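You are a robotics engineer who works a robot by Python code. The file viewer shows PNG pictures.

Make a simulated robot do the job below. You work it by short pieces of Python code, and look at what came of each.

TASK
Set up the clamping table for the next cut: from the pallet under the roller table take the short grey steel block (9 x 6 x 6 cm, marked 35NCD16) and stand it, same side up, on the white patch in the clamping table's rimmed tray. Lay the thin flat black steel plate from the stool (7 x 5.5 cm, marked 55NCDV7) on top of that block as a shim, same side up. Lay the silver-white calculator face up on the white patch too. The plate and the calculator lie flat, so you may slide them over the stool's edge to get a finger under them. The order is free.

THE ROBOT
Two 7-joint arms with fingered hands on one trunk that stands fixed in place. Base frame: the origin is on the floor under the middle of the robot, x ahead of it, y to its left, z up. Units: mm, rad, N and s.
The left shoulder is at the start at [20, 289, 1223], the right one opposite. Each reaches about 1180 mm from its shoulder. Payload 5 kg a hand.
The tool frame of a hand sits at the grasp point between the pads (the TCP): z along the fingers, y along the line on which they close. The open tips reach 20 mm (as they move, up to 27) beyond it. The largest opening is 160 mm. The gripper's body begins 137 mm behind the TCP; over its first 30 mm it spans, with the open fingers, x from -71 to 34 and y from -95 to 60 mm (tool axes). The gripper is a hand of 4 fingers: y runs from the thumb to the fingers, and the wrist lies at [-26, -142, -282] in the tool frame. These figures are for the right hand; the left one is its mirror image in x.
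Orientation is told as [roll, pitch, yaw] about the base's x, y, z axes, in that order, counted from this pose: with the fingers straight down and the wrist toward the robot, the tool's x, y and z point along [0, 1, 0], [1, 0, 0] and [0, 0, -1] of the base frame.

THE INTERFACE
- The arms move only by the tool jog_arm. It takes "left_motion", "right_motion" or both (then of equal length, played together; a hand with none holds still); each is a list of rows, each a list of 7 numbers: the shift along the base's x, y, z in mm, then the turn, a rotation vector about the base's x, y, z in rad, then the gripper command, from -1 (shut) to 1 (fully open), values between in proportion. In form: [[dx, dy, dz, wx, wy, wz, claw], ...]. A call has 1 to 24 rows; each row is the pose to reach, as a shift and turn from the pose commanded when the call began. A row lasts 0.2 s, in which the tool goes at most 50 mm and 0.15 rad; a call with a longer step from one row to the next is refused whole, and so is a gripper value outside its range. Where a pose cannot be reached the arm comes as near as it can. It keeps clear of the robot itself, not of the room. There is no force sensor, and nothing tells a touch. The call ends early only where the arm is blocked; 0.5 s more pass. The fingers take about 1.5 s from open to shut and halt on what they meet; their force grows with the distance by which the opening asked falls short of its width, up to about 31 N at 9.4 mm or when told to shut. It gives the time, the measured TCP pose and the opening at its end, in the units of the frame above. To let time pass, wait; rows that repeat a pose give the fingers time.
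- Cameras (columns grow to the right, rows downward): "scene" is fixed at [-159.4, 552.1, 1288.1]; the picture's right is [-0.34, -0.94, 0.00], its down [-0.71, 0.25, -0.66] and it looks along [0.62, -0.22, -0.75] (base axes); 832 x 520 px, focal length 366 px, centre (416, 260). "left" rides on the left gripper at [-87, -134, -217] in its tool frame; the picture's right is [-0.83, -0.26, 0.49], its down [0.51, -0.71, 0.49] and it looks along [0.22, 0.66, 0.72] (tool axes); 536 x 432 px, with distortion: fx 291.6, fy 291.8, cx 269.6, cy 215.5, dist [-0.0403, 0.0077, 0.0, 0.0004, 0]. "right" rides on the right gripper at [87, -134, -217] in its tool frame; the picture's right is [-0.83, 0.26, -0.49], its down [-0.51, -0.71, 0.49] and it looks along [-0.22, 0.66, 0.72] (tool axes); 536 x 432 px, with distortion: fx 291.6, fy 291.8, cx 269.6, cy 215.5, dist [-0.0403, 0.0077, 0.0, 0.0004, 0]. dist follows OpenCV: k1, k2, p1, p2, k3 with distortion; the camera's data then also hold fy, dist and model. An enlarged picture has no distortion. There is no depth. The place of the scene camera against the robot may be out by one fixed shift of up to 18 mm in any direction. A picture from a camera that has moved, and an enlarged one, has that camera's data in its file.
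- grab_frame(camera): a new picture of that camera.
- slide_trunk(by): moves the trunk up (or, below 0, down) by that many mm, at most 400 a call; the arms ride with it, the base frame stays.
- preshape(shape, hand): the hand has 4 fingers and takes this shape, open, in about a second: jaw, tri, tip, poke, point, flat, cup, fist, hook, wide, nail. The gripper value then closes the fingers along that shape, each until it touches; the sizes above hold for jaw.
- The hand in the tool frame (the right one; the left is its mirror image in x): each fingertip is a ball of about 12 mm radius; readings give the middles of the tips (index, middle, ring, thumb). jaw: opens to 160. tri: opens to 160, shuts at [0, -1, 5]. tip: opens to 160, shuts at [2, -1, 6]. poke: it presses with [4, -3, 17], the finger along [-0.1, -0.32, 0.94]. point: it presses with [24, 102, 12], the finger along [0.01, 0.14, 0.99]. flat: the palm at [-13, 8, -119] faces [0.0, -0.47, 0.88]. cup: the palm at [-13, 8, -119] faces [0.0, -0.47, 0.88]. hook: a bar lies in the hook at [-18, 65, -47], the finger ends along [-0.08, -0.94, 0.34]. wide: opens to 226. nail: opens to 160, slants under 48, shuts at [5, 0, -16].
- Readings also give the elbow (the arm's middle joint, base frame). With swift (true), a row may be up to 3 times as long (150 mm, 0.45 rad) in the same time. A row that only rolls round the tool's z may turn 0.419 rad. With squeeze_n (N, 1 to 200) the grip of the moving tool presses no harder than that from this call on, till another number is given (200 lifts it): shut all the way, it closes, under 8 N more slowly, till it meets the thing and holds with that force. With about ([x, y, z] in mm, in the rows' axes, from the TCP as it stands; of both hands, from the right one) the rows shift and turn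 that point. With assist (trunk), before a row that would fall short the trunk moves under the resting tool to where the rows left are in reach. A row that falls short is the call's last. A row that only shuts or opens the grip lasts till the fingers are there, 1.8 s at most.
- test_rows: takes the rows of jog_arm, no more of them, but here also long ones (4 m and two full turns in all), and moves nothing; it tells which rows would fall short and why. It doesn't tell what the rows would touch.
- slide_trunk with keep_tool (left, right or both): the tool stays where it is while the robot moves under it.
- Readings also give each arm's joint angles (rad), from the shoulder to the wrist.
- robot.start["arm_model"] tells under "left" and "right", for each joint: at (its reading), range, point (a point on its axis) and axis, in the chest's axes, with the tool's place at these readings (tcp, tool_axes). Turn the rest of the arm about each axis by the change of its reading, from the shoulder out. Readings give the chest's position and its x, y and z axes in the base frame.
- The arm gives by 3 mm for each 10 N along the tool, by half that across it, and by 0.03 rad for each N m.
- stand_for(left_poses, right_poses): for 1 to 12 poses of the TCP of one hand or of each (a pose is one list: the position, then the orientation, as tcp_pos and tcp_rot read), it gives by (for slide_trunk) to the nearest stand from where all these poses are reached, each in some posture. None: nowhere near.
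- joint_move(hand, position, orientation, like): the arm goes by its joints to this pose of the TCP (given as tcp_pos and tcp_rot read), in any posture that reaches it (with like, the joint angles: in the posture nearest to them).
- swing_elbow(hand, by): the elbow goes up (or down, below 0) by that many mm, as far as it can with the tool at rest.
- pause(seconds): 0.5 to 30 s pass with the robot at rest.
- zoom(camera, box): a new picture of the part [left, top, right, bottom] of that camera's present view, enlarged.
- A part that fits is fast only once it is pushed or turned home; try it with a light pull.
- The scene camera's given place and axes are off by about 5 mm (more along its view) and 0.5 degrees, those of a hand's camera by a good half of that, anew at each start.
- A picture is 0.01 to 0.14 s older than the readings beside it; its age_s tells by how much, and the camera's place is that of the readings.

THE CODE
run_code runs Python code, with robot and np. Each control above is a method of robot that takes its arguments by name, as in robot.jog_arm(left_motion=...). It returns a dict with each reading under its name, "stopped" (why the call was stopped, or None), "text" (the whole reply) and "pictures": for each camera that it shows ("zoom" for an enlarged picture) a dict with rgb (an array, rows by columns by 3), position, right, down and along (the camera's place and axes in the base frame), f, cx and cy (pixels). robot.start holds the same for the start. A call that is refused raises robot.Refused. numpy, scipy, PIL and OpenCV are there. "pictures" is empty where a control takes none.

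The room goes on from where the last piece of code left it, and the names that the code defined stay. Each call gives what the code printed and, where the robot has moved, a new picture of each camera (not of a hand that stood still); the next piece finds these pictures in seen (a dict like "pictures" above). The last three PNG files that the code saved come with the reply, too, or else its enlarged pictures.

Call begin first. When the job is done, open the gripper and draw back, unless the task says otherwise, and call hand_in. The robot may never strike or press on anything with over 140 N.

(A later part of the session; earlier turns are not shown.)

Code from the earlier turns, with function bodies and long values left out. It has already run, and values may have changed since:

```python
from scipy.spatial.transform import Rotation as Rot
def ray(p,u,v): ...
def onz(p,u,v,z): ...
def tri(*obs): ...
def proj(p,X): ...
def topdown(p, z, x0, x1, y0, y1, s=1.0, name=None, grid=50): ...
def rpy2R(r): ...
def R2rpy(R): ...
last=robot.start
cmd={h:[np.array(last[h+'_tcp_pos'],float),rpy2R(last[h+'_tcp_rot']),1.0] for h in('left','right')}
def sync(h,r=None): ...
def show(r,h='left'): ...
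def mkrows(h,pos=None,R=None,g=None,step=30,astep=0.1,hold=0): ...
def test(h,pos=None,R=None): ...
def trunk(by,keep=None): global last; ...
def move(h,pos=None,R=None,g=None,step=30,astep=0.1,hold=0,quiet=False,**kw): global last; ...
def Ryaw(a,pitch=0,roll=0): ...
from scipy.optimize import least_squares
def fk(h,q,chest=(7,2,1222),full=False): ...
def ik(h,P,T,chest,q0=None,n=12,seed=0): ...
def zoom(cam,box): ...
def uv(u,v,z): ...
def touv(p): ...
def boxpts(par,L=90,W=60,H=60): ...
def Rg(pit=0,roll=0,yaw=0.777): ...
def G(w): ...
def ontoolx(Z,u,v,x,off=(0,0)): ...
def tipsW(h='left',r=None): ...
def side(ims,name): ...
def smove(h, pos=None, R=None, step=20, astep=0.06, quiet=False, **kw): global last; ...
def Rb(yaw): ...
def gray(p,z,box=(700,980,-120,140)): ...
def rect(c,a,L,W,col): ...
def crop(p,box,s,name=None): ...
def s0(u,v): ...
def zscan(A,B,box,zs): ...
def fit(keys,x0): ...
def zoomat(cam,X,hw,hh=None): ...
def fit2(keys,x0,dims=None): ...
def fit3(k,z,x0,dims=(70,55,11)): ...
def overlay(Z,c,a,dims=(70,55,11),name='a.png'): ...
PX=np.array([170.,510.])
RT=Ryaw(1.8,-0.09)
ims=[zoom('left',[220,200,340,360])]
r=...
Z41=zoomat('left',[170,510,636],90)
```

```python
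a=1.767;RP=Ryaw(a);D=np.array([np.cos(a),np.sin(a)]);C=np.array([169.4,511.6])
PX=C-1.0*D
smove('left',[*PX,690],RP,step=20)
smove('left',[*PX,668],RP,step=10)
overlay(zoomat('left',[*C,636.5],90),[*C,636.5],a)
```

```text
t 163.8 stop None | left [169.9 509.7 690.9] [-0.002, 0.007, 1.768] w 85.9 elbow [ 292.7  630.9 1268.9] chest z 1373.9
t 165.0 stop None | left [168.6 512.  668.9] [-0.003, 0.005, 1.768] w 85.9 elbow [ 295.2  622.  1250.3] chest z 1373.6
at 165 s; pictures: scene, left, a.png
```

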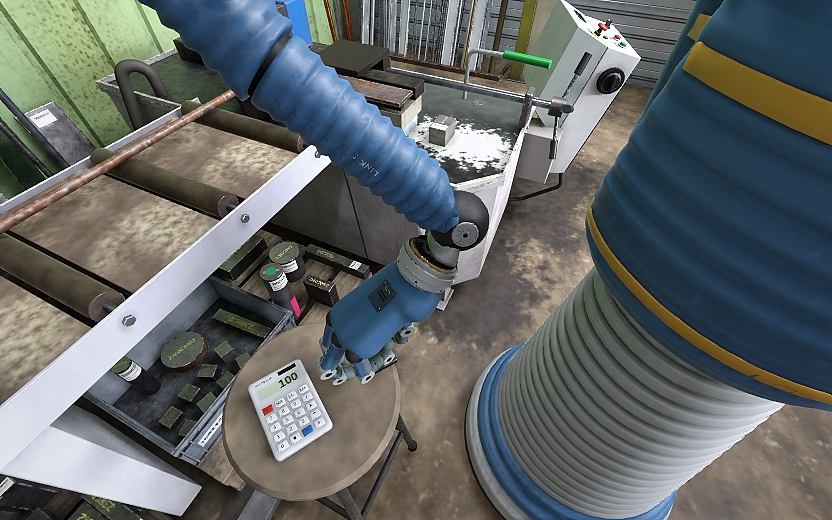

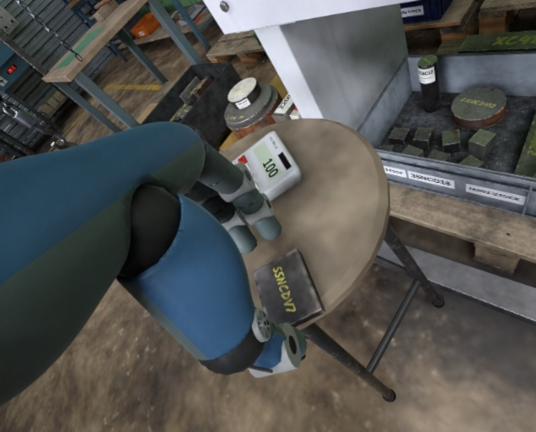

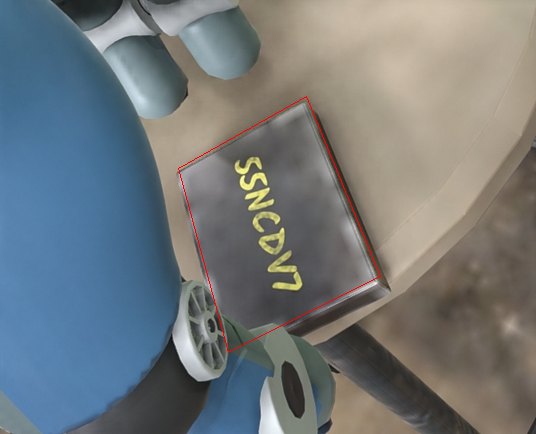

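```python
RT=Ryaw(a,-0.08)
smove('left',[*PX,652],RT,step=8)
move('left',[*PX,644],RT,step=4,hold=1)
r=move('left',g=G(67),hold=3);print(r['left_fingertips'])
PX2=PX-16*D
smove('left',[*PX2,644],RT,step=4);print(last['left_fingertips'])
move('left',g=G(88),hold=2)
smove('left',[*PX2,690],RP,step=12)
smove('left',[115,480,715],Ryaw(1.8),step=20)
Z42=zoomat('left',[172,496,636],90)
side([Z42],'b.png')
topdown(Z42,626,100,260,440,600,5,'a.png',20)
```

```text
t 166.1 stop None | left [167.5 511.6 654.9] [-0.005, -0.08, 1.768] w 85.9 elbow [ 313.5  594.1 1224.3] chest z 1373.6
t 167.0 stop None | left [169.3 510.8 644.9] [-0.005, -0.078, 1.768] w 85.9 elbow [ 314.7  588.2 1222.1] chest z 1373.6
t 169.1 stop None | left [168.9 511.  645.3] [-0.003, -0.078, 1.768] w 66.3 elbow [ 314.7  588.2 1222.1] chest z 1373.6
[[-14.5, 44.9, 6.3], [15.5, 44.0, 6.8], [45.3, -10.0, -93.4], [-0.4, -47.8, 5.1]]
t 170.7 stop None | left [173.5 495.4 646.1] [-0.005, -0.08, 1.766] w 66.3 elbow [ 320.7  578.7 1213.6] chest z 1373.6
[[-15.5, 44.7, 6.4], [15.5, 44.3, 7.3], [44.8, -11.3, -89.9], [-0.3, -49.7, 5.1]]
t 172.3 stop None | left [172.8 494.4 646. ] [-0.005, -0.078, 1.766] w 88.6 elbow [ 318.9  579.2 1210.5] chest z 1373.6
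t 174.0 stop None | left [173.1 495.7 691.2] [-0.002, 0.003, 1.766] w 88.7 elbow [ 300.1  618.2 1261.7] chest z 1373.0
t 175.7 stop None | left [114.4 480.9 718.5] [-0.003, 0.003, 1.797] w 88.7 elbow [ 287.5  623.8 1246. ] chest z 1372.5
at 176 s; pictures: scene, left, b.png, a.png
```

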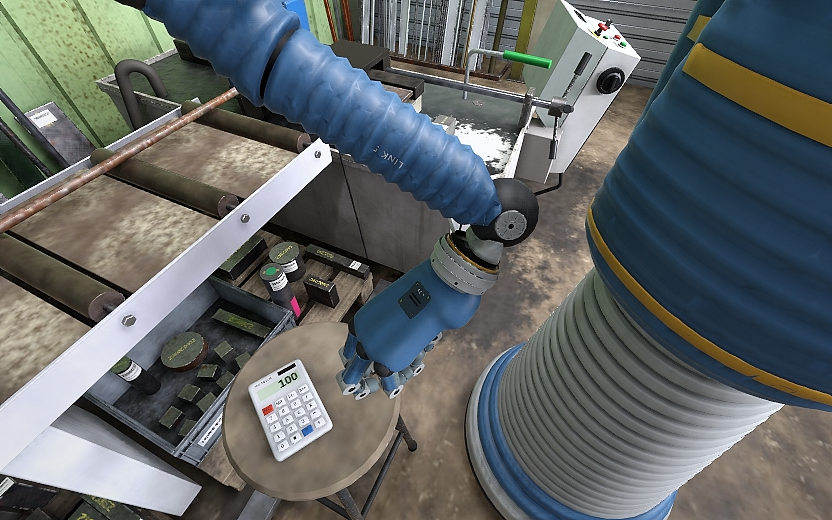

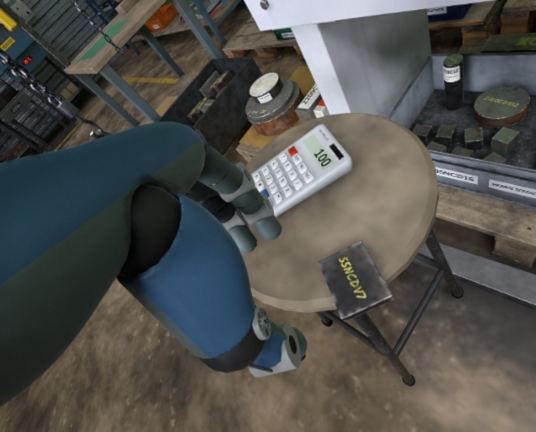

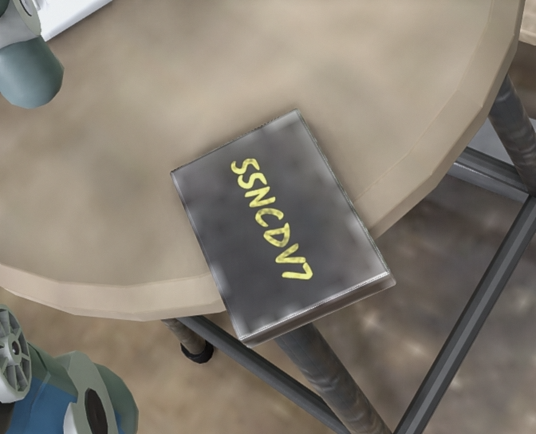

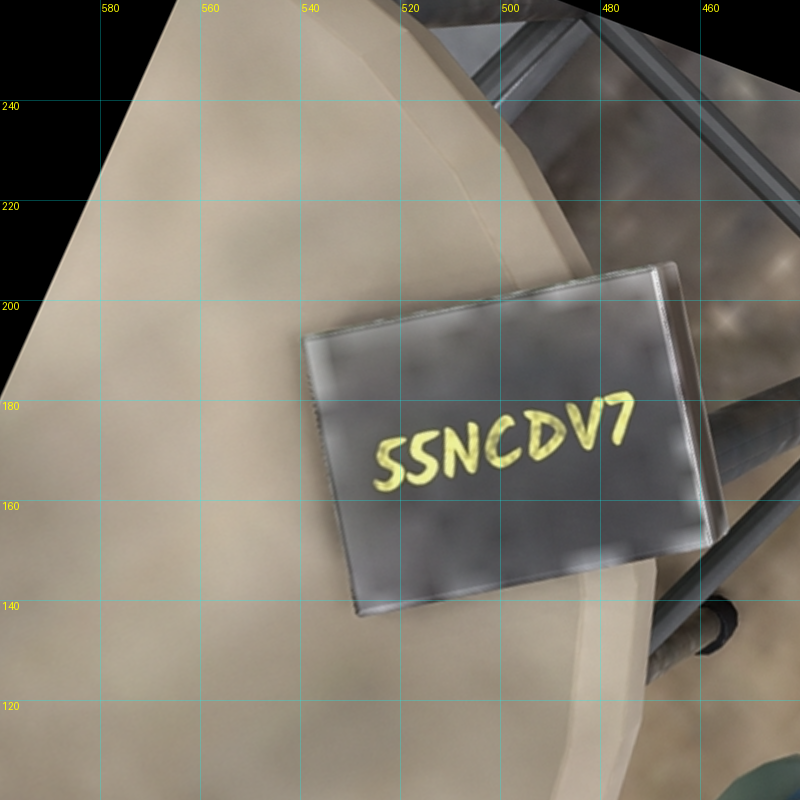

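```python
C=np.array([173.5,494.1]);RW=Ryaw(a-np.pi/2)
smove('left',[170,490,730],Ryaw(1.4),step=20,astep=0.12)
test('left',[*(C-14*D),720],RW)
smove('left',[*(C-14*D),720],RW,step=20,astep=0.12)
r=robot.preshape(shape='tip',hand='left');print(r['left_fingertips'])
r=move('left',g=G(54),hold=3);print(r['left_fingertips'])
r=move('left',g=G(72),hold=2);print(r['left_fingertips'],r['left_joint angles'])
test('left',[*(C-14*D),636],RW)
Z43=zoomat('left',[*C,636],100)
side([Z43],'b.png')
```

```text
t 177.4 stop None | left [169.9 490.3 732.1] [0.0, 0.001, 1.4] w 88.7 elbow [ 320.5  607.9 1272.6] chest z 1371.9
every row is in reach
left fingertips at the last pose, as now bent (base frame): [[234.0, 477.0, 715.0], [228.0, 506.0, 716.0], [156.0, 523.0, 809.0], [119.0, 471.0, 717.0]]
t 181.2 stop None | left [175.4 481.3 721.1] [-0.001, 0.003, 0.193] w 88.7 elbow [ 389.3  486.  1210.1] chest z 1372.1
[[-1.6, 84.5, 5.2], [14.9, -5.1, -70.3], [45.4, -10.8, -86.9], [0.1, -91.6, 3.5]]
t 184.9 stop None | left [175.3 481.3 721. ] [-0.002, 0.004, 0.193] w 51.9 elbow [ 387.6  486.9 1210.7] chest z 1372.1
[[-0.8, 38.9, 6.7], [16.0, -5.5, -74.2], [45.4, -10.8, -86.9], [0.2, -40.9, 5.1]]
t 190.5 stop None | left [175.3 481.4 721. ] [-0.002, 0.004, 0.193] w 66.9 elbow [ 387.6  486.9 1210.7] chest z 1372.1
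[[0.2, 48.5, 7.2], [16.0, -5.5, -74.2], [45.4, -10.8, -86.9], [-0.5, -49.4, 6.2]] [1.236, 0.436, -0.333, 2.304, -0.436, 1.77, 0.115]
every row is in reach
left fingertips at the last pose, as now bent (base frame): [[223.0, 490.0, 631.0], [167.0, 495.0, 712.0], [156.0, 523.0, 725.0], [128.0, 471.0, 633.0]]
at 191 s; pictures: scene, left, b.png
```

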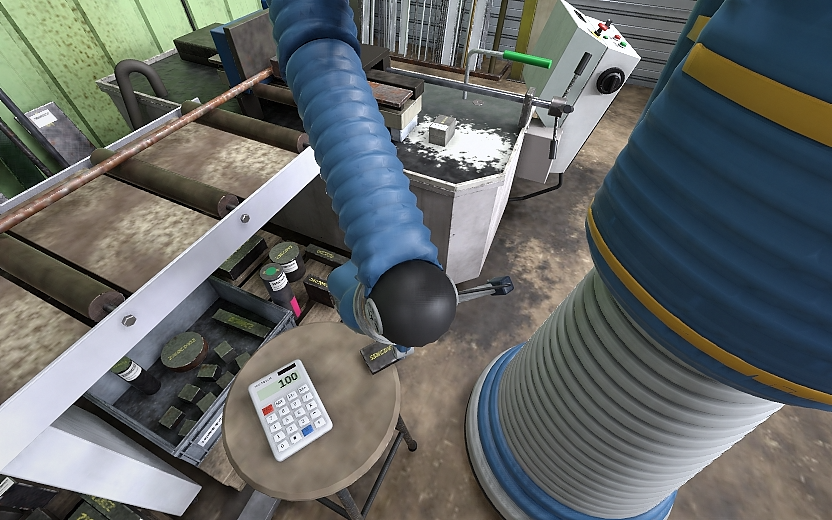

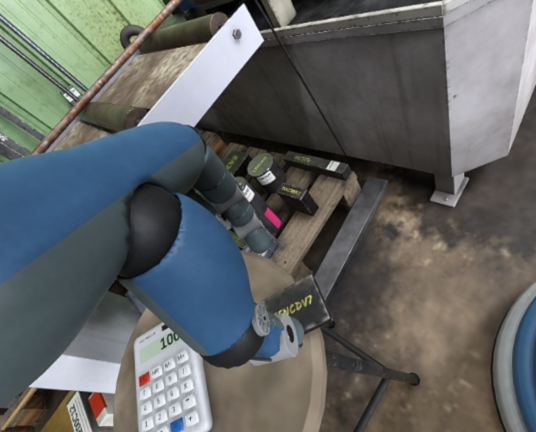

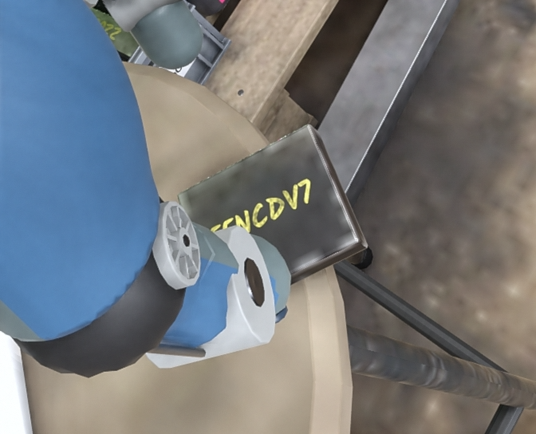

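```python
PX=C-14*D
smove('left',[*PX,668],RW,step=12)
overlay(zoomat('left',[*C,636.5],90),[*C,636.5],a)
```

```text
t 192.4 stop None | left [176.1 479.3 669.2] [-0.002, 0.003, 0.193] w 67.1 elbow [ 375.2  486.5 1178.6] chest z 1372.1
at 192 s; pictures: scene, left, a.png
```

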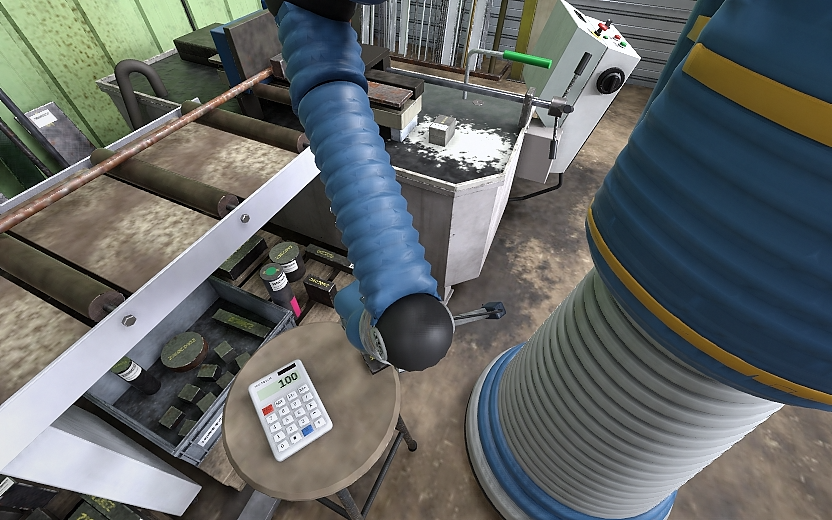

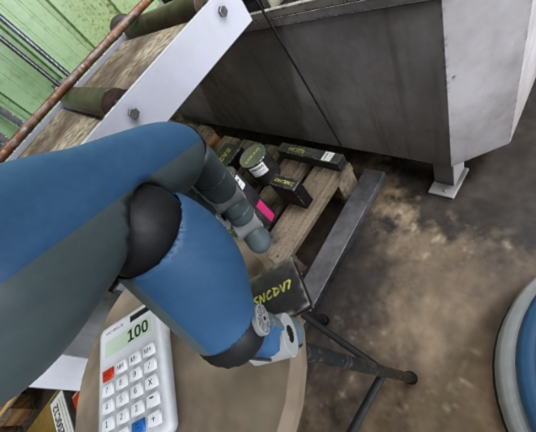

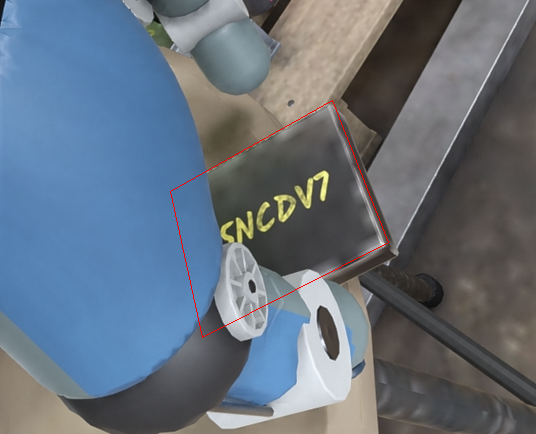

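```python
for z in (660,654,650,647,644,641,638):
    r=move('left',[*PX,z],RW,quiet=True,hold=1)
    print(z,r['left_tcp_pos'],np.round(r['left_tcp_rot'],3).tolist(),tipsW()[[0,3]].round(1).tolist())
    if r['left_tcp_pos'][2]-z>3.3 or abs(r['left_tcp_rot'][1])>0.012: break
Z44=zoom('left',[220,210,360,380])
```

```text
660 [175.8, 480.7, 661.5] [-0.002, 0.003, 0.193] [[223.3, 490.2, 654.2], [127.4, 470.7, 655.4]]
654 [175.5, 480.4, 655.7] [-0.002, 0.004, 0.193] [[223.0, 489.9, 648.3], [127.1, 470.4, 649.7]]
650 [177.3, 479.6, 652.1] [-0.002, 0.004, 0.193] [[224.8, 489.1, 644.7], [128.9, 469.6, 646.1]]
647 [174.7, 478.9, 648.6] [-0.002, 0.003, 0.193] [[222.2, 488.4, 641.3], [126.3, 468.9, 642.5]]
644 [176.4, 479.7, 646.7] [-0.002, 0.003, 0.193] [[223.9, 489.2, 639.4], [128.0, 469.7, 640.6]]
641 [177.2, 479.6, 642.9] [-0.002, 0.004, 0.193] [[224.7, 489.1, 635.5], [128.8, 469.6, 636.9]]
638 [176.8, 480.1, 640.2] [-0.003, 0.007, 0.194] [[224.3, 489.6, 632.7], [128.9, 469.2, 636.8]]
at 197 s; pictures: scene, left, 287_zoom.png
```

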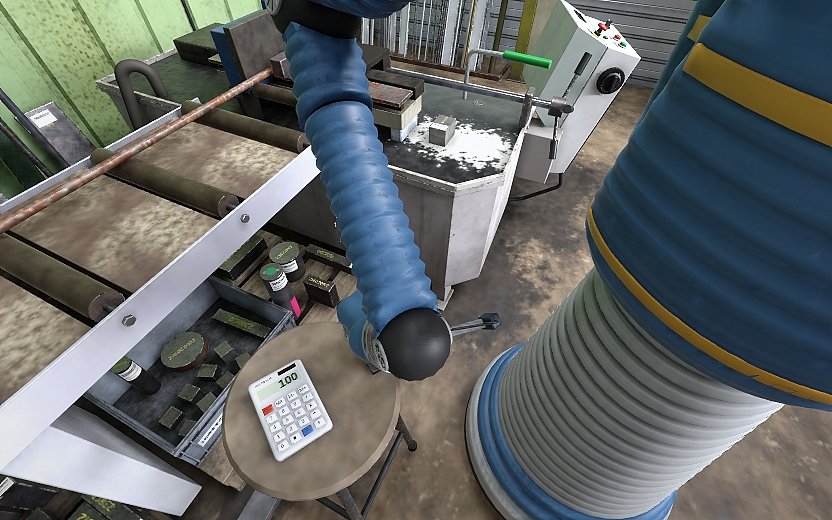

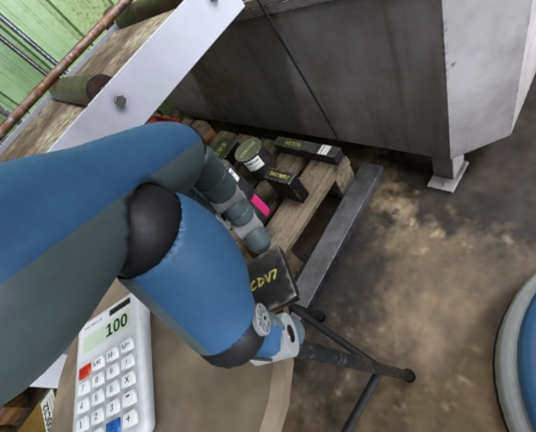

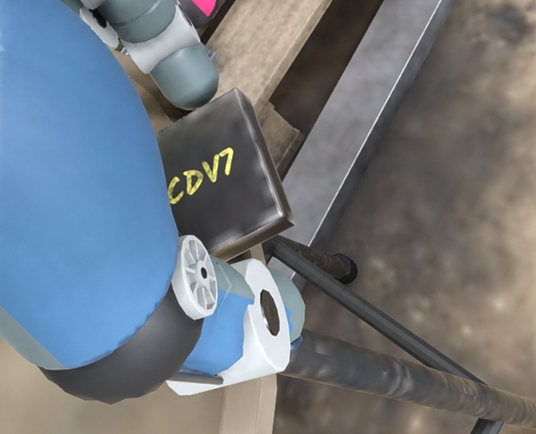

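```python
PX=C-17*D;RW2=Ryaw(a-np.pi/2,-0.018)
r=move('left',[*PX,640],RW2,hold=2);print(tipsW()[[0,3]].round(1).tolist())
r=move('left',g=-1,hold=8,squeeze_n=22);print(r['left_fingertips'],tipsW()[[0,3]].round(1).tolist())
ims=[zoom('left',[220,210,360,380])]
for z in (643,646,650):
    r=move('left',[*PX,z],RW2,quiet=True)
    print(z,r['left_tcp_pos'],np.round(r['left_tcp_rot'],3).tolist(),r['left_grip_width'],r['left_fingertips'])
    if z in(646,650): ims.append(zoom('left',[220,210,360,380]))
    if r['left_grip_width']<42: break
side(ims,'a.png')
```

```text
t 197.7 stop None | left [177.6 477.1 641.5] [-0.001, -0.017, 0.194] w 68.9 elbow [ 363.8  482.7 1160.4] chest z 1370.9
[[225.3, 486.7, 635.1], [127.4, 468.4, 635.7]]
t 200.7 stop None | left [177.2 476.9 641.5] [-0.004, -0.016, 0.198] w 47.6 elbow [ 364.2  485.8 1159.4] chest z 1371.0
[[-0.5, 35.8, 5.2], [15.2, -3.9, -92.0], [46.1, -7.6, -104.3], [-1.0, -38.1, 5.3]] [[212.5, 483.4, 636.9], [140.1, 468.4, 635.6]]
643 [176.5, 476.9, 643.0] [-0.004, -0.018, 0.198] 47.6 [[-0.5, 35.8, 5.2], [15.2, -3.9, -92.0], [46.1, -7.6, -104.3], [-1.0, -38.1, 5.3]]
646 [175.9, 477.0, 645.3] [-0.006, -0.019, 0.195] 47.6 [[-1.4, 37.1, 6.4], [15.2, -3.9, -92.0], [46.1, -7.6, -104.3], [-1.0, -38.1, 5.3]]
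650 [176.5, 477.5, 650.6] [-0.006, -0.017, 0.196] 47.6 [[-1.4, 37.1, 6.4], [15.2, -3.9, -92.0], [46.1, -7.6, -104.3], [-1.0, -38.1, 5.3]]
at 202 s; pictures: scene, left, a.png
```

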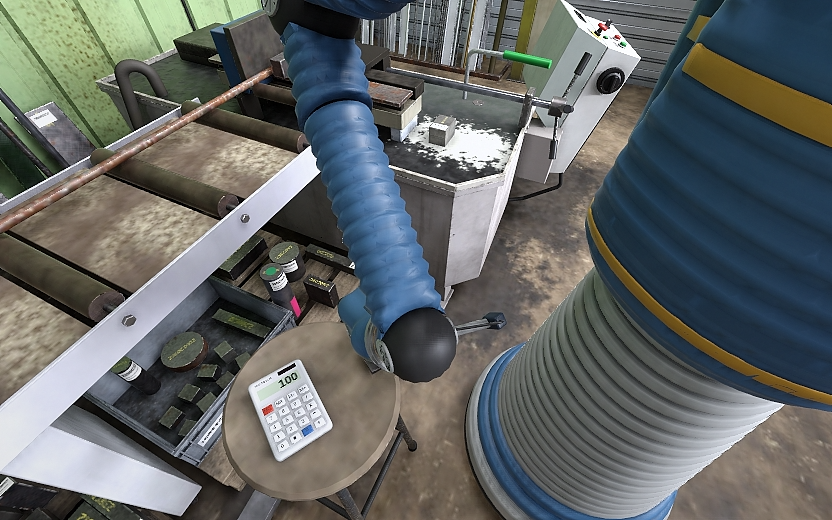

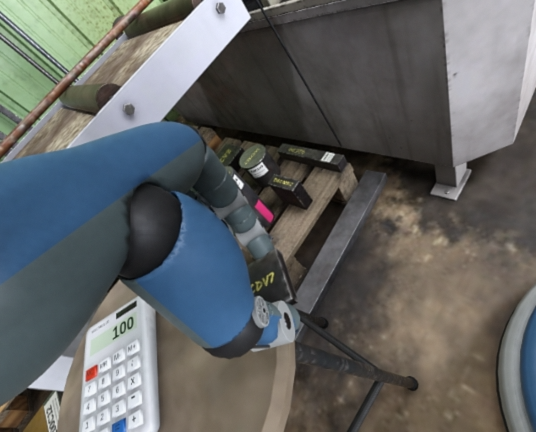

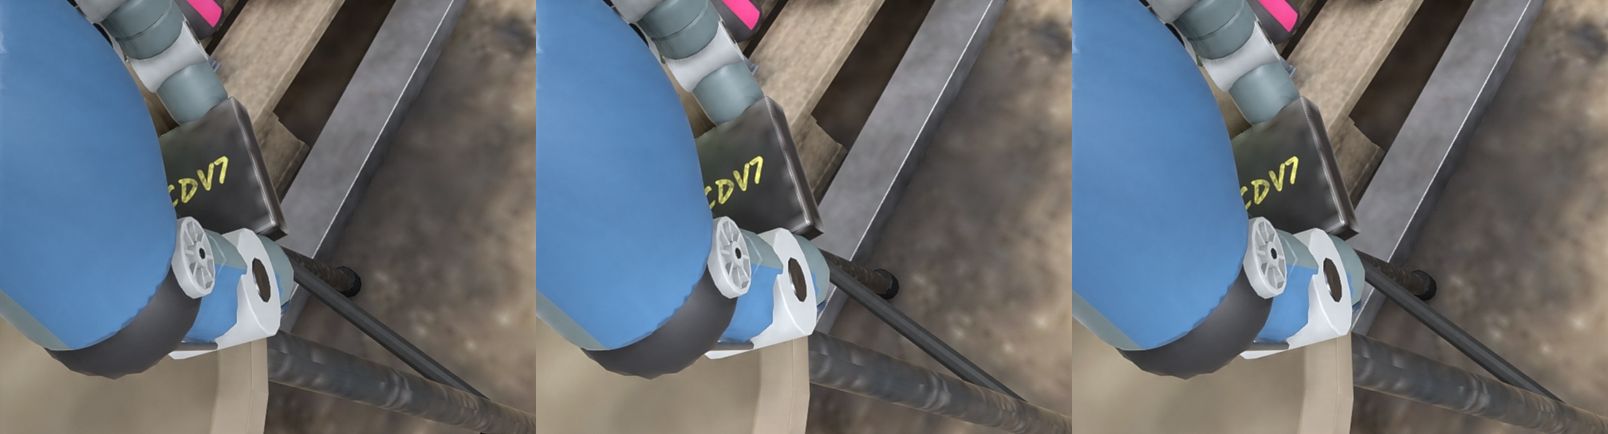

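```python
ims=[ims[0]]
r=move('left',[*PX,656],RW2,step=4)
ims.append(zoom('left',[220,210,360,380]))
r=smove('left',[*(PX+45*D),660],RW2,step=8)
ims.append(zoom('left',[220,210,360,380]))
side(ims,'a.png')
side([zoom('scene',[320,320,420,400])],'b.png')
```

```text
t 203.3 stop None | left [177.  476.5 657.8] [-0.005, -0.018, 0.194] w 47.3 elbow [ 369.8  485.8 1165.5] chest z 1371.0
t 205.5 stop None | left [167.7 521.  661.1] [0.0, -0.016, 0.193] w 47.4 elbow [ 359.7  505.6 1174. ] chest z 1371.0
at 206 s; pictures: scene, left, a.png, b.png
```

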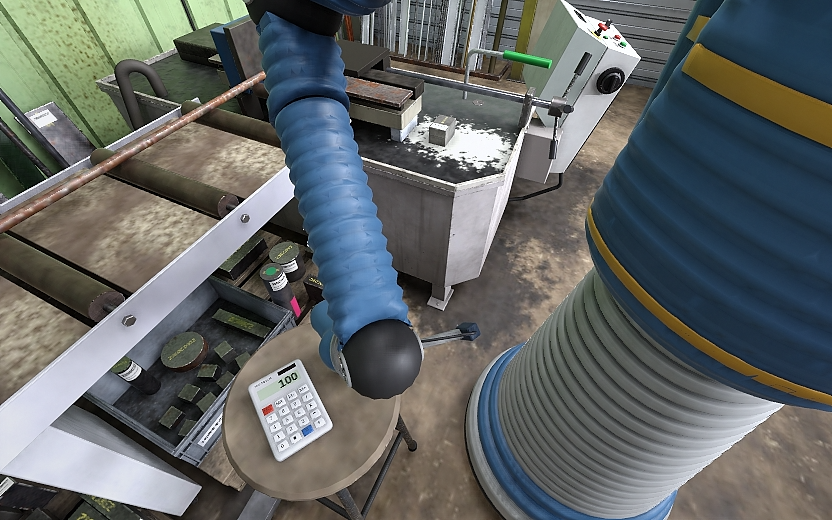

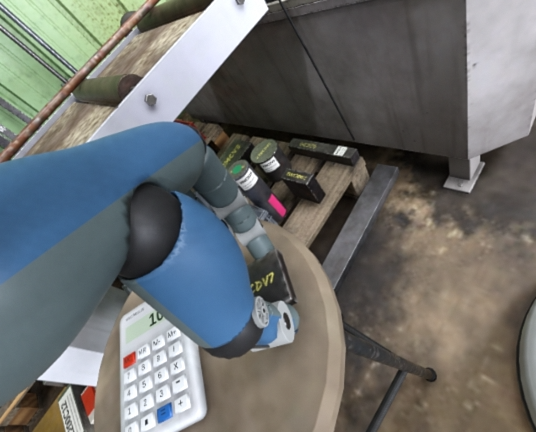

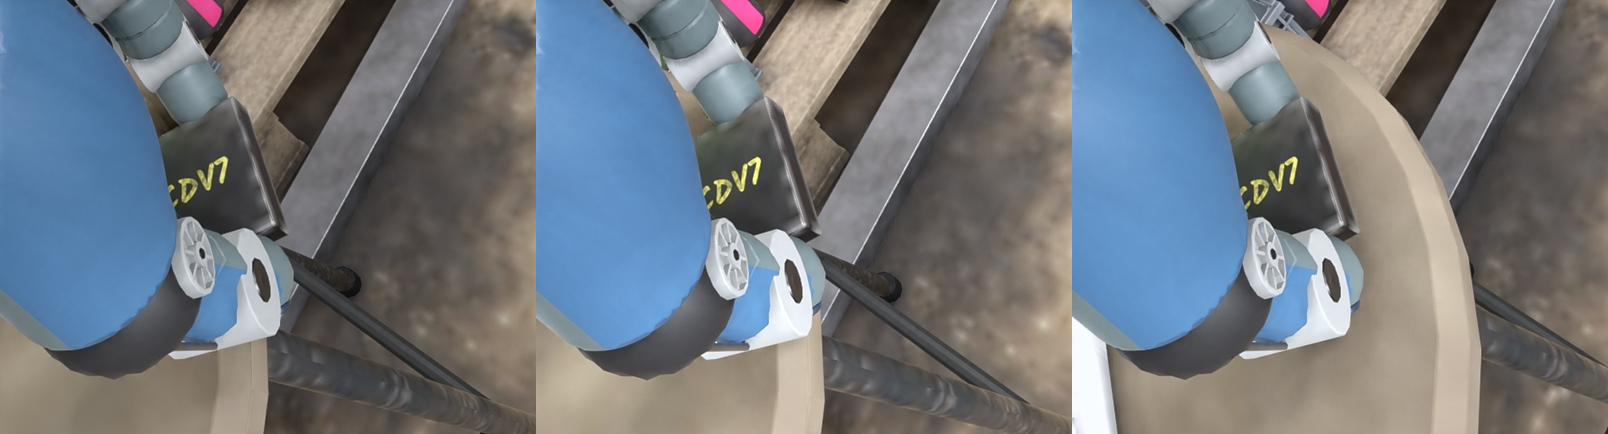

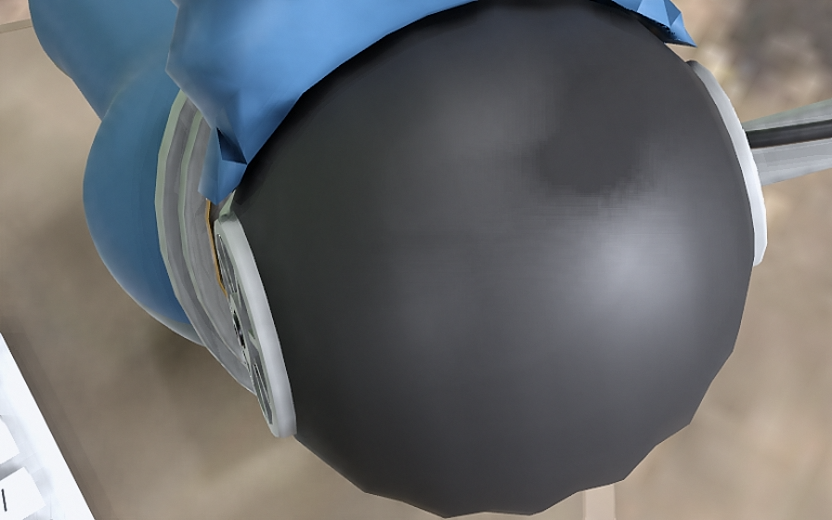

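```python
ims=[ims[-1]]
def Rw(y): return Ryaw(y,-0.018)
smove('left',[205,560,690],Rw(0.775),step=10,astep=0.06)
ims.append(zoom('left',[220,210,360,380]))
robot.pause(seconds=8)
ims.append(zoom('left',[220,210,360,380]))
side(ims,'a.png')
side([zoom('scene',[290,300,400,390])],'b.png')
```

```text
t 208.9 stop None | left [204.8 560.1 691.2] [-0.006, -0.019, 0.767] w 47.4 elbow [ 361.5  557.7 1260.4] chest z 1370.8
at 217 s; pictures: scene, left, a.png, b.png
```

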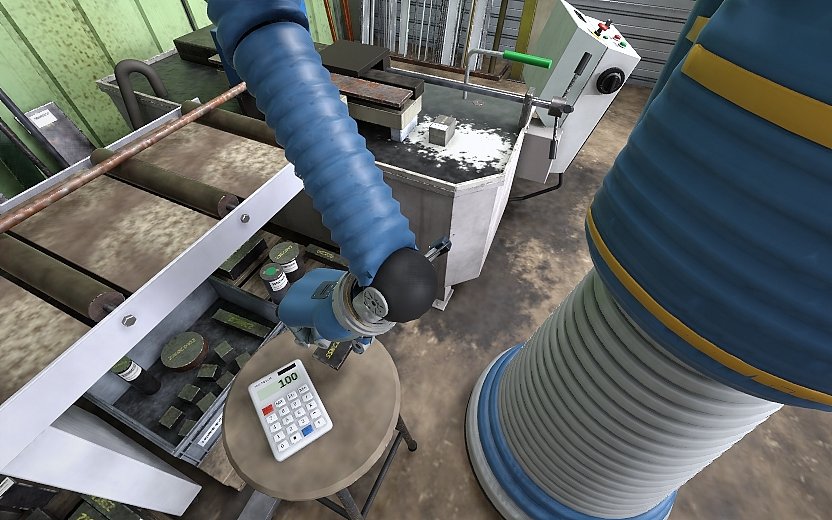

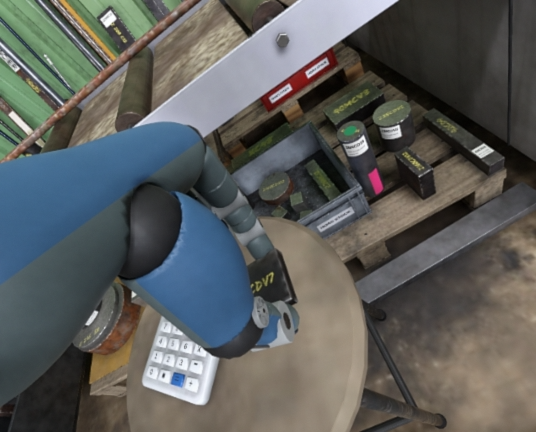

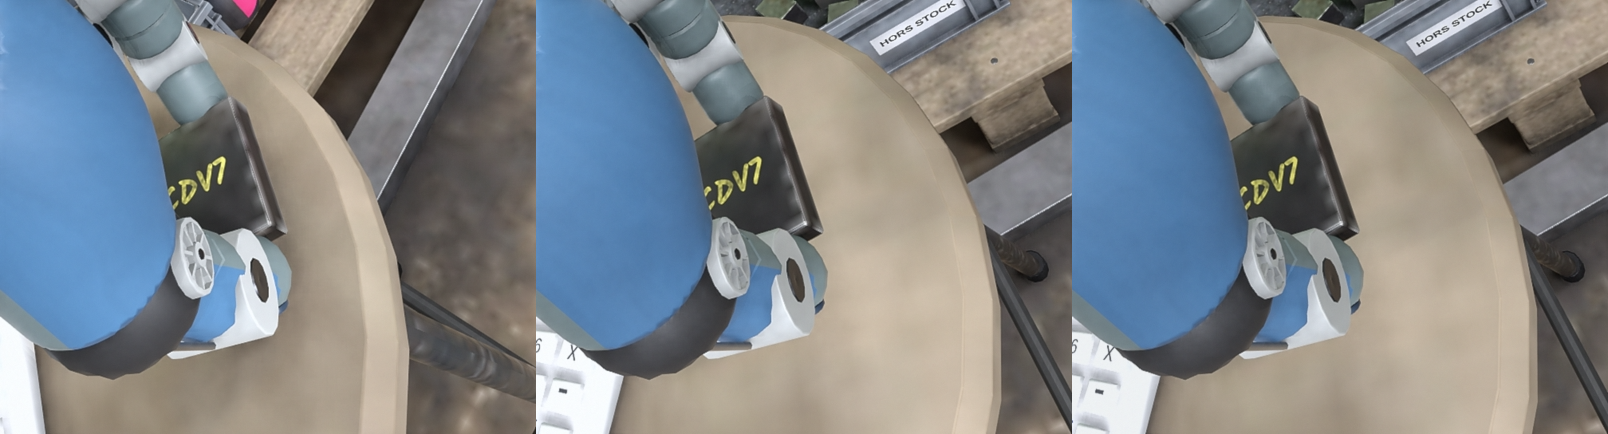

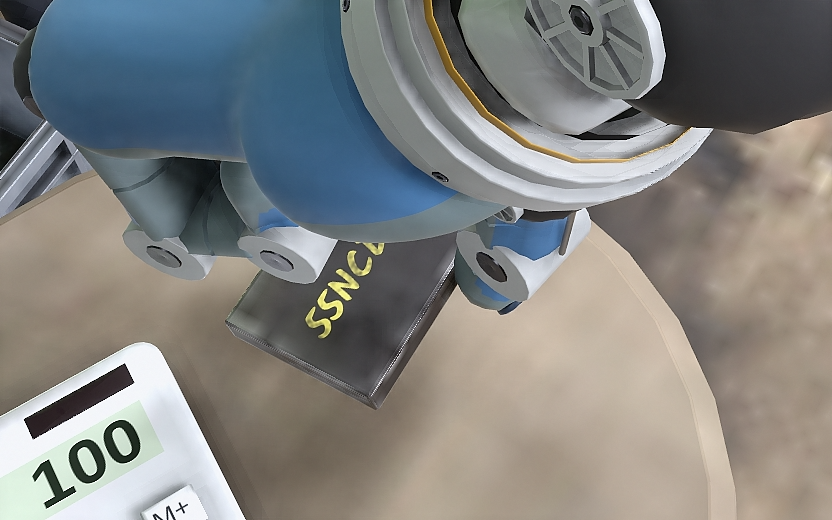

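```python
RWb=Rw(0.78)
smove('left',[260,540,790],RWb,step=15)
test('left',[600,250,900],RWb)
smove('left',[600,250,900],RWb,step=30)
ims=[zoom('left',[220,210,360,380])]
trunk(-170,'left')
cmd['left'][1]=RWb
ims.append(zoom('left',[220,210,360,380]))
side(ims,'a.png')
test('left',uv(685,-576,760),RWb)
print(last['left_joint angles'])
```

```text
t 219.7 stop None | left [260.8 541.1 790.9] [0.0, -0.017, 0.777] w 47.4 elbow [ 395.6  538.6 1383. ] chest z 1370.8
every row is in reach
left fingertips at the last pose, as now bent (base frame): [[627.0, 276.0, 896.0], [585.0, 257.0, 994.0], [561.0, 277.0, 1005.0], [573.0, 224.0, 896.0]]
t 225.6 stop None | left [600.  250.4 901.7] [-0.007, -0.017, 0.774] w 47.4 elbow [ 414.5  258.7 1585.5] chest z 1372.7
t 228.7 stop None | left [598.7 251.6 902.2] [-0.004, -0.02, 0.781] w 47.4 elbow [ 307.5  282.4 1548.9] chest z 1203.2
t 228.7 stop None | right [ 519.3 -304.4  980.6] [-0.001, 0.005, -0.001] w 159.6 elbow [ 156.6 -515.7 1569. ] chest z 1203.2
every row is in reach
left fingertips at the last pose, as now bent (base frame): [[920.0, 92.0, 754.0], [878.0, 73.0, 851.0], [854.0, 93.0, 863.0], [866.0, 40.0, 754.0]]
[2.52, 0.009, 0.319, 2.168, 1.497, 0.737, -0.641]
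at 229 s; pictures: scene, right, left, a.png
```

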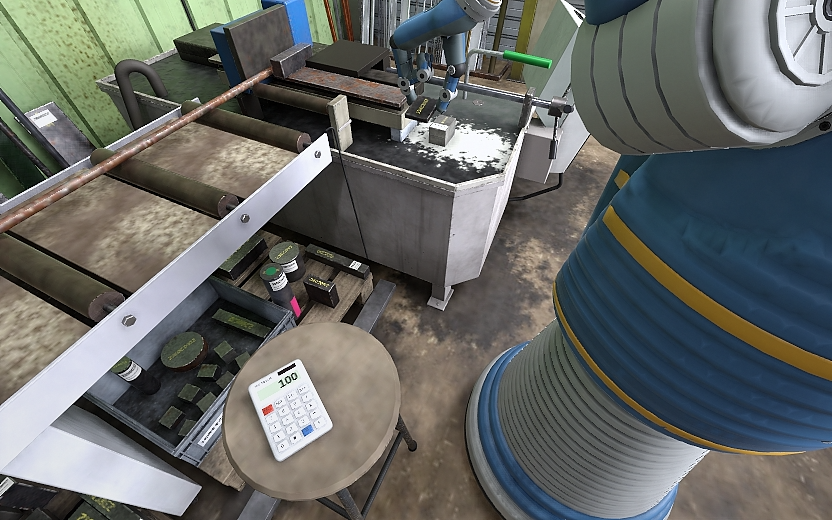

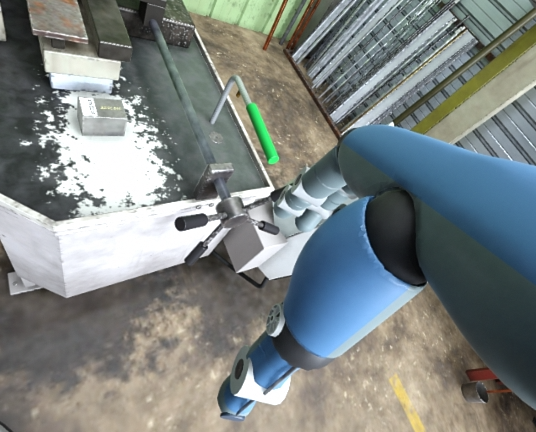

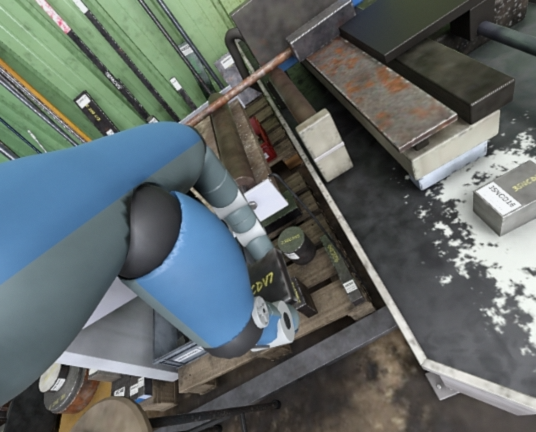

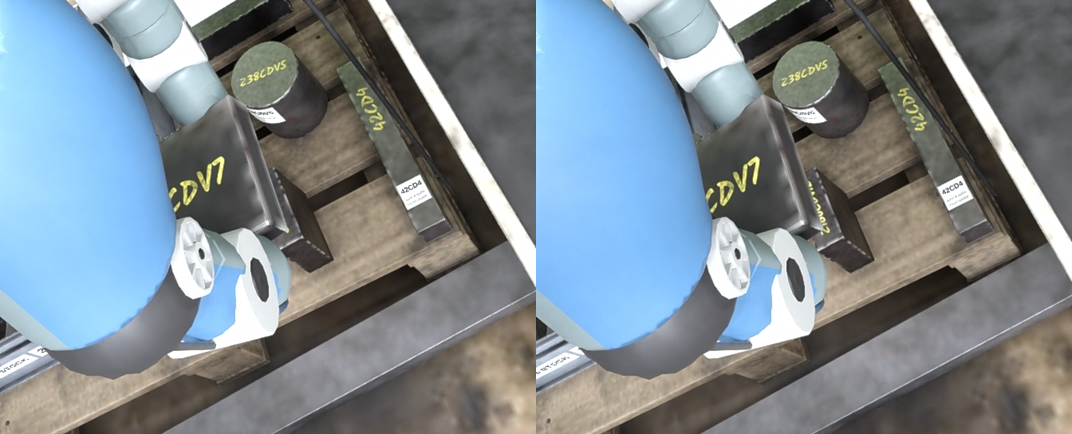

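```python
smove('left',uv(640,-570,790),RWb,step=20)
smove('left',uv(680,-576,745),RWb,step=10)
print(last['left_joint angles'])
Z45=zoom('left',[220,210,380,400])
Z46=zoomat('right',uv(685,-560,705),60,55)
side([Z45,Z46],'a.png')
```

```text
t 234.8 stop None | left [857.4  39.1 789.9] [-0.002, -0.02, 0.781] w 47.4 elbow [ 442.1  167.  1294.1] chest z 1202.0
t 237.2 stop None | left [888.7  63.6 745.6] [0.0, -0.015, 0.78] w 47.4 elbow [ 451.   166.9 1235.2] chest z 1200.0
[1.723, -0.236, 0.452, 0.812, 1.838, 1.0, -1.306]
at 237 s; pictures: scene, left, a.png
```

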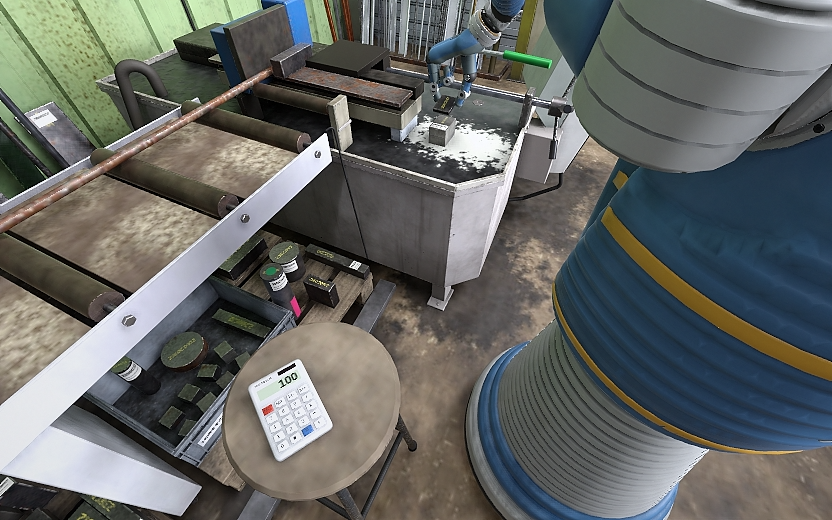

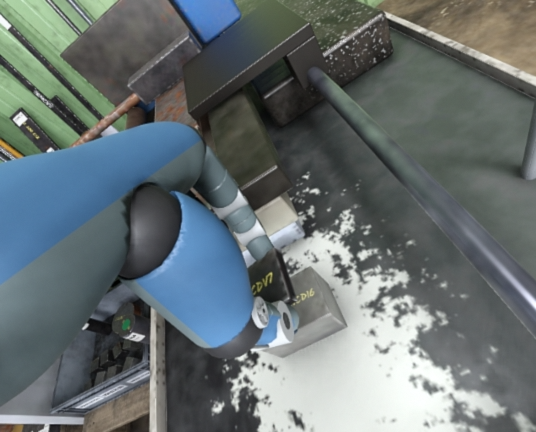

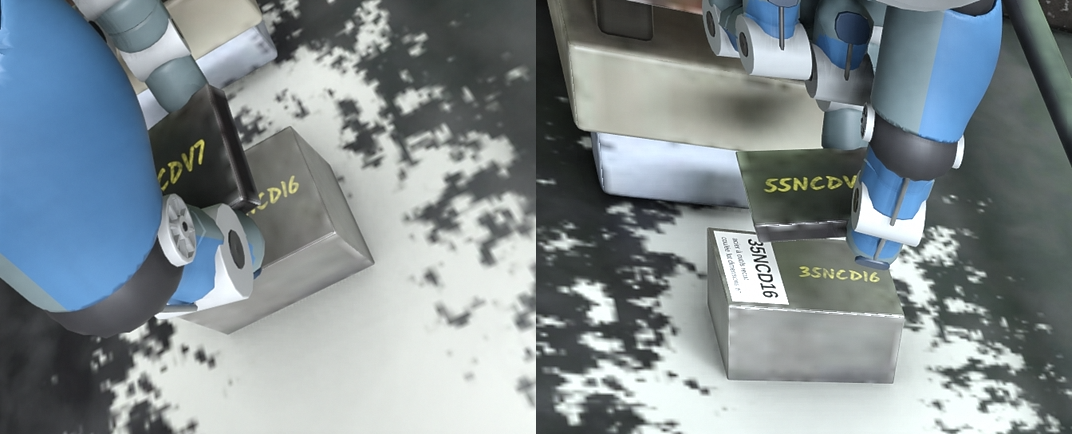

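```python
def fit6(ob,dims,x0):
    def f(p):
        R=Rot.from_euler('xyz',p[3:]).as_matrix();out=[]
        for Z,s,px in ob:
            q=p[:3]+R@(np.array(s)*np.array(dims)/2);out.append(proj(Z,uv(*q))-np.array(px))
        return np.concatenate(out)
    s=least_squares(f,x0,x_scale=[1,1,1,.02,.02,.02]);print(s.x[:3],np.round(s.x[3:],3).tolist(),np.abs(s.fun).max().round(1));return s.x
obP=[(Z46,(1,1,1),(201,151)),(Z46,(-1,1,1),(221,225)),(Z46,(-1,1,-1),(225,242)),(Z45,(1,-1,1),(209,84)),(Z45,(-1,-1,1),(246,198)),(Z45,(-1,-1,-1),(261,206)),(Z45,(1,-1,-1),(224,96))]
obB=[(Z46,(1,1,1),(170,229)),(Z46,(-1,1,1),(191,308)),(Z46,(-1,-1,1),(368,315)),(Z46,(-1,1,-1),(191,381)),(Z46,(-1,-1,-1),(359,383)),(Z45,(1,-1,1),(292,126)),(Z45,(-1,-1,1),(335,233)),(Z45,(-1,-1,-1),(375,263)),(Z45,(-1,1,-1),(226,333))]
pp=fit6(obP,(55,70,12),[680,-560,735,0,0,0]);pb=fit6(obB,(60,90,60),[685,-560,639,0,0,0])
print(touv(last['left_tcp_pos']),[touv(t) for t in tipsW()[[0,3]]])
```

```text
[ 673.2 -561.3  737. ] [-0.265, 0.063, 0.012] 4.2
[ 681.2 -559.   642.6] [-0.013, -0.014, 0.016] 6.8
[ 679.4 -576.4  745.6] [array([ 716.6, -577.6,  739.8]), array([ 642.5, -576.1,  739.5])]
at 237 s; pictures: none, as the robot has not moved
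```

```python
RWb=Ryaw(0.785,-0.03,0.06)
test('left',uv(686,-576.5,682),RWb)
smove('left',uv(686.5,-576.5,704),RWb,step=8)
print(touv(last['left_tcp_pos']))
ims=[zoom('left',[220,210,380,400]),zoomat('right',uv(685,-560,675),45,40)]
for z in (699,695,691):
    r=move('left',uv(686.5,-576.5,z),RWb,quiet=True,hold=1)
    print(z,touv(r['left_tcp_pos']),np.round(r['left_tcp_rot'],3).tolist(),r['left_grip_width'])
side(ims,'a.png')
side([zoom('left',[220,210,380,400]),zoomat('right',uv(685,-560,675),45,40)],'b.png')
```

```text
every row is in reach
left fingertips at the last pose, as now bent (base frame): [[921.0, 92.0, 676.0], [883.0, 69.0, 774.0], [859.0, 88.0, 788.0], [868.0, 41.0, 675.0]]
t 239.3 stop None | left [895.2  67.9 702.2] [0.059, -0.031, 0.785] w 47.4 elbow [ 442.5  149.7 1163.5] chest z 1200.0
[ 687.1 -577.9  702.2]
699 [ 688.1 -579.   697.9] [0.059, -0.031, 0.785] 47.4
695 [ 686.3 -577.4  694.3] [0.06, -0.03, 0.785] 47.4
691 [ 686.6 -579.1  690.7] [0.064, -0.029, 0.785] 47.4
at 242 s; pictures: scene, left, a.png, b.png
```

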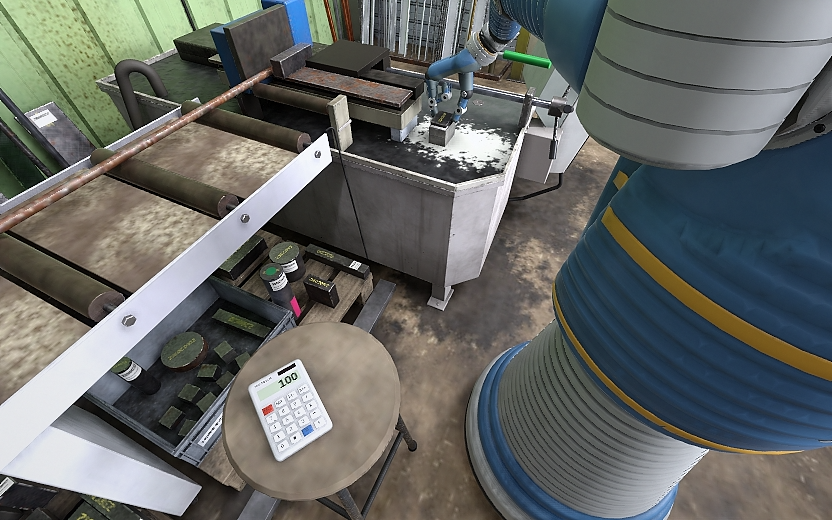

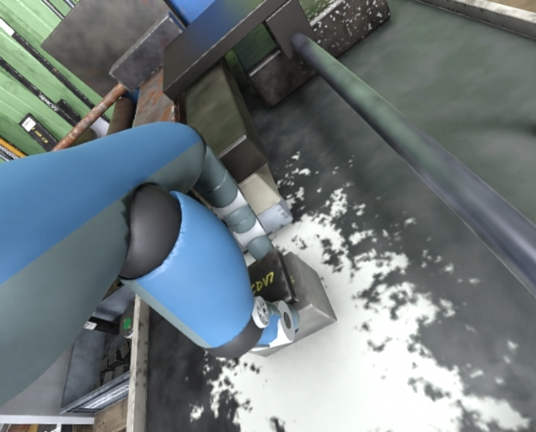

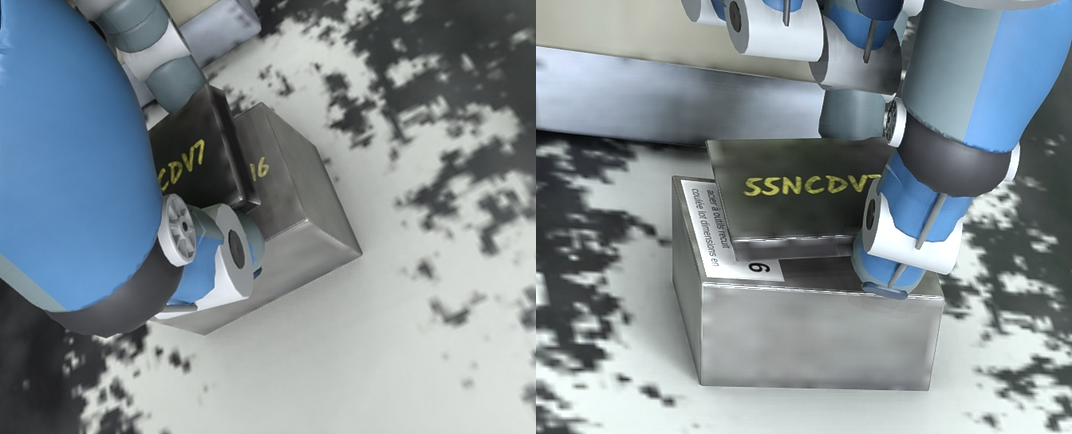

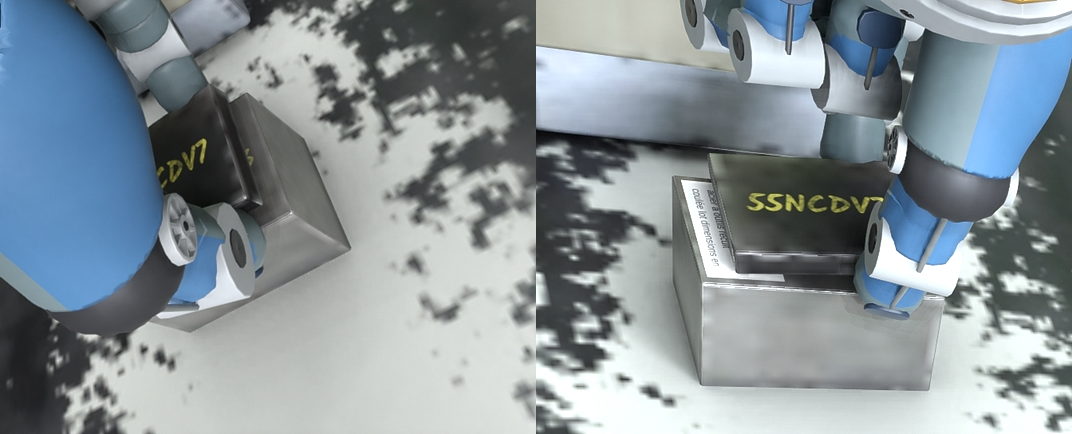

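```python
for z in (688,685.5,683,680.5):
    r=move('left',uv(686,-574,z),RWb,quiet=True,hold=1)
    print(z,touv(r['left_tcp_pos']),np.round(r['left_tcp_rot'],3).tolist(),r['left_grip_width'],r['left_fingertips'][0],r['left_fingertips'][3])
    if r['left_tcp_pos'][2]-z>1.5: break
side([zoom('left',[220,210,380,400]),zoomat('right',uv(685,-560,675),45,40)],'b.png')
```

```text
688 [ 686.3 -576.3  688.9] [0.061, -0.03, 0.786] 47.2 [-1.4, 37.1, 6.4] [-0.3, -37.4, 4.5]
685.5 [ 687.1 -576.1  687.2] [0.061, -0.026, 0.783] 47.2 [-1.4, 37.1, 6.4] [-0.3, -37.4, 4.5]
at 243 s; pictures: scene, left, b.png
```

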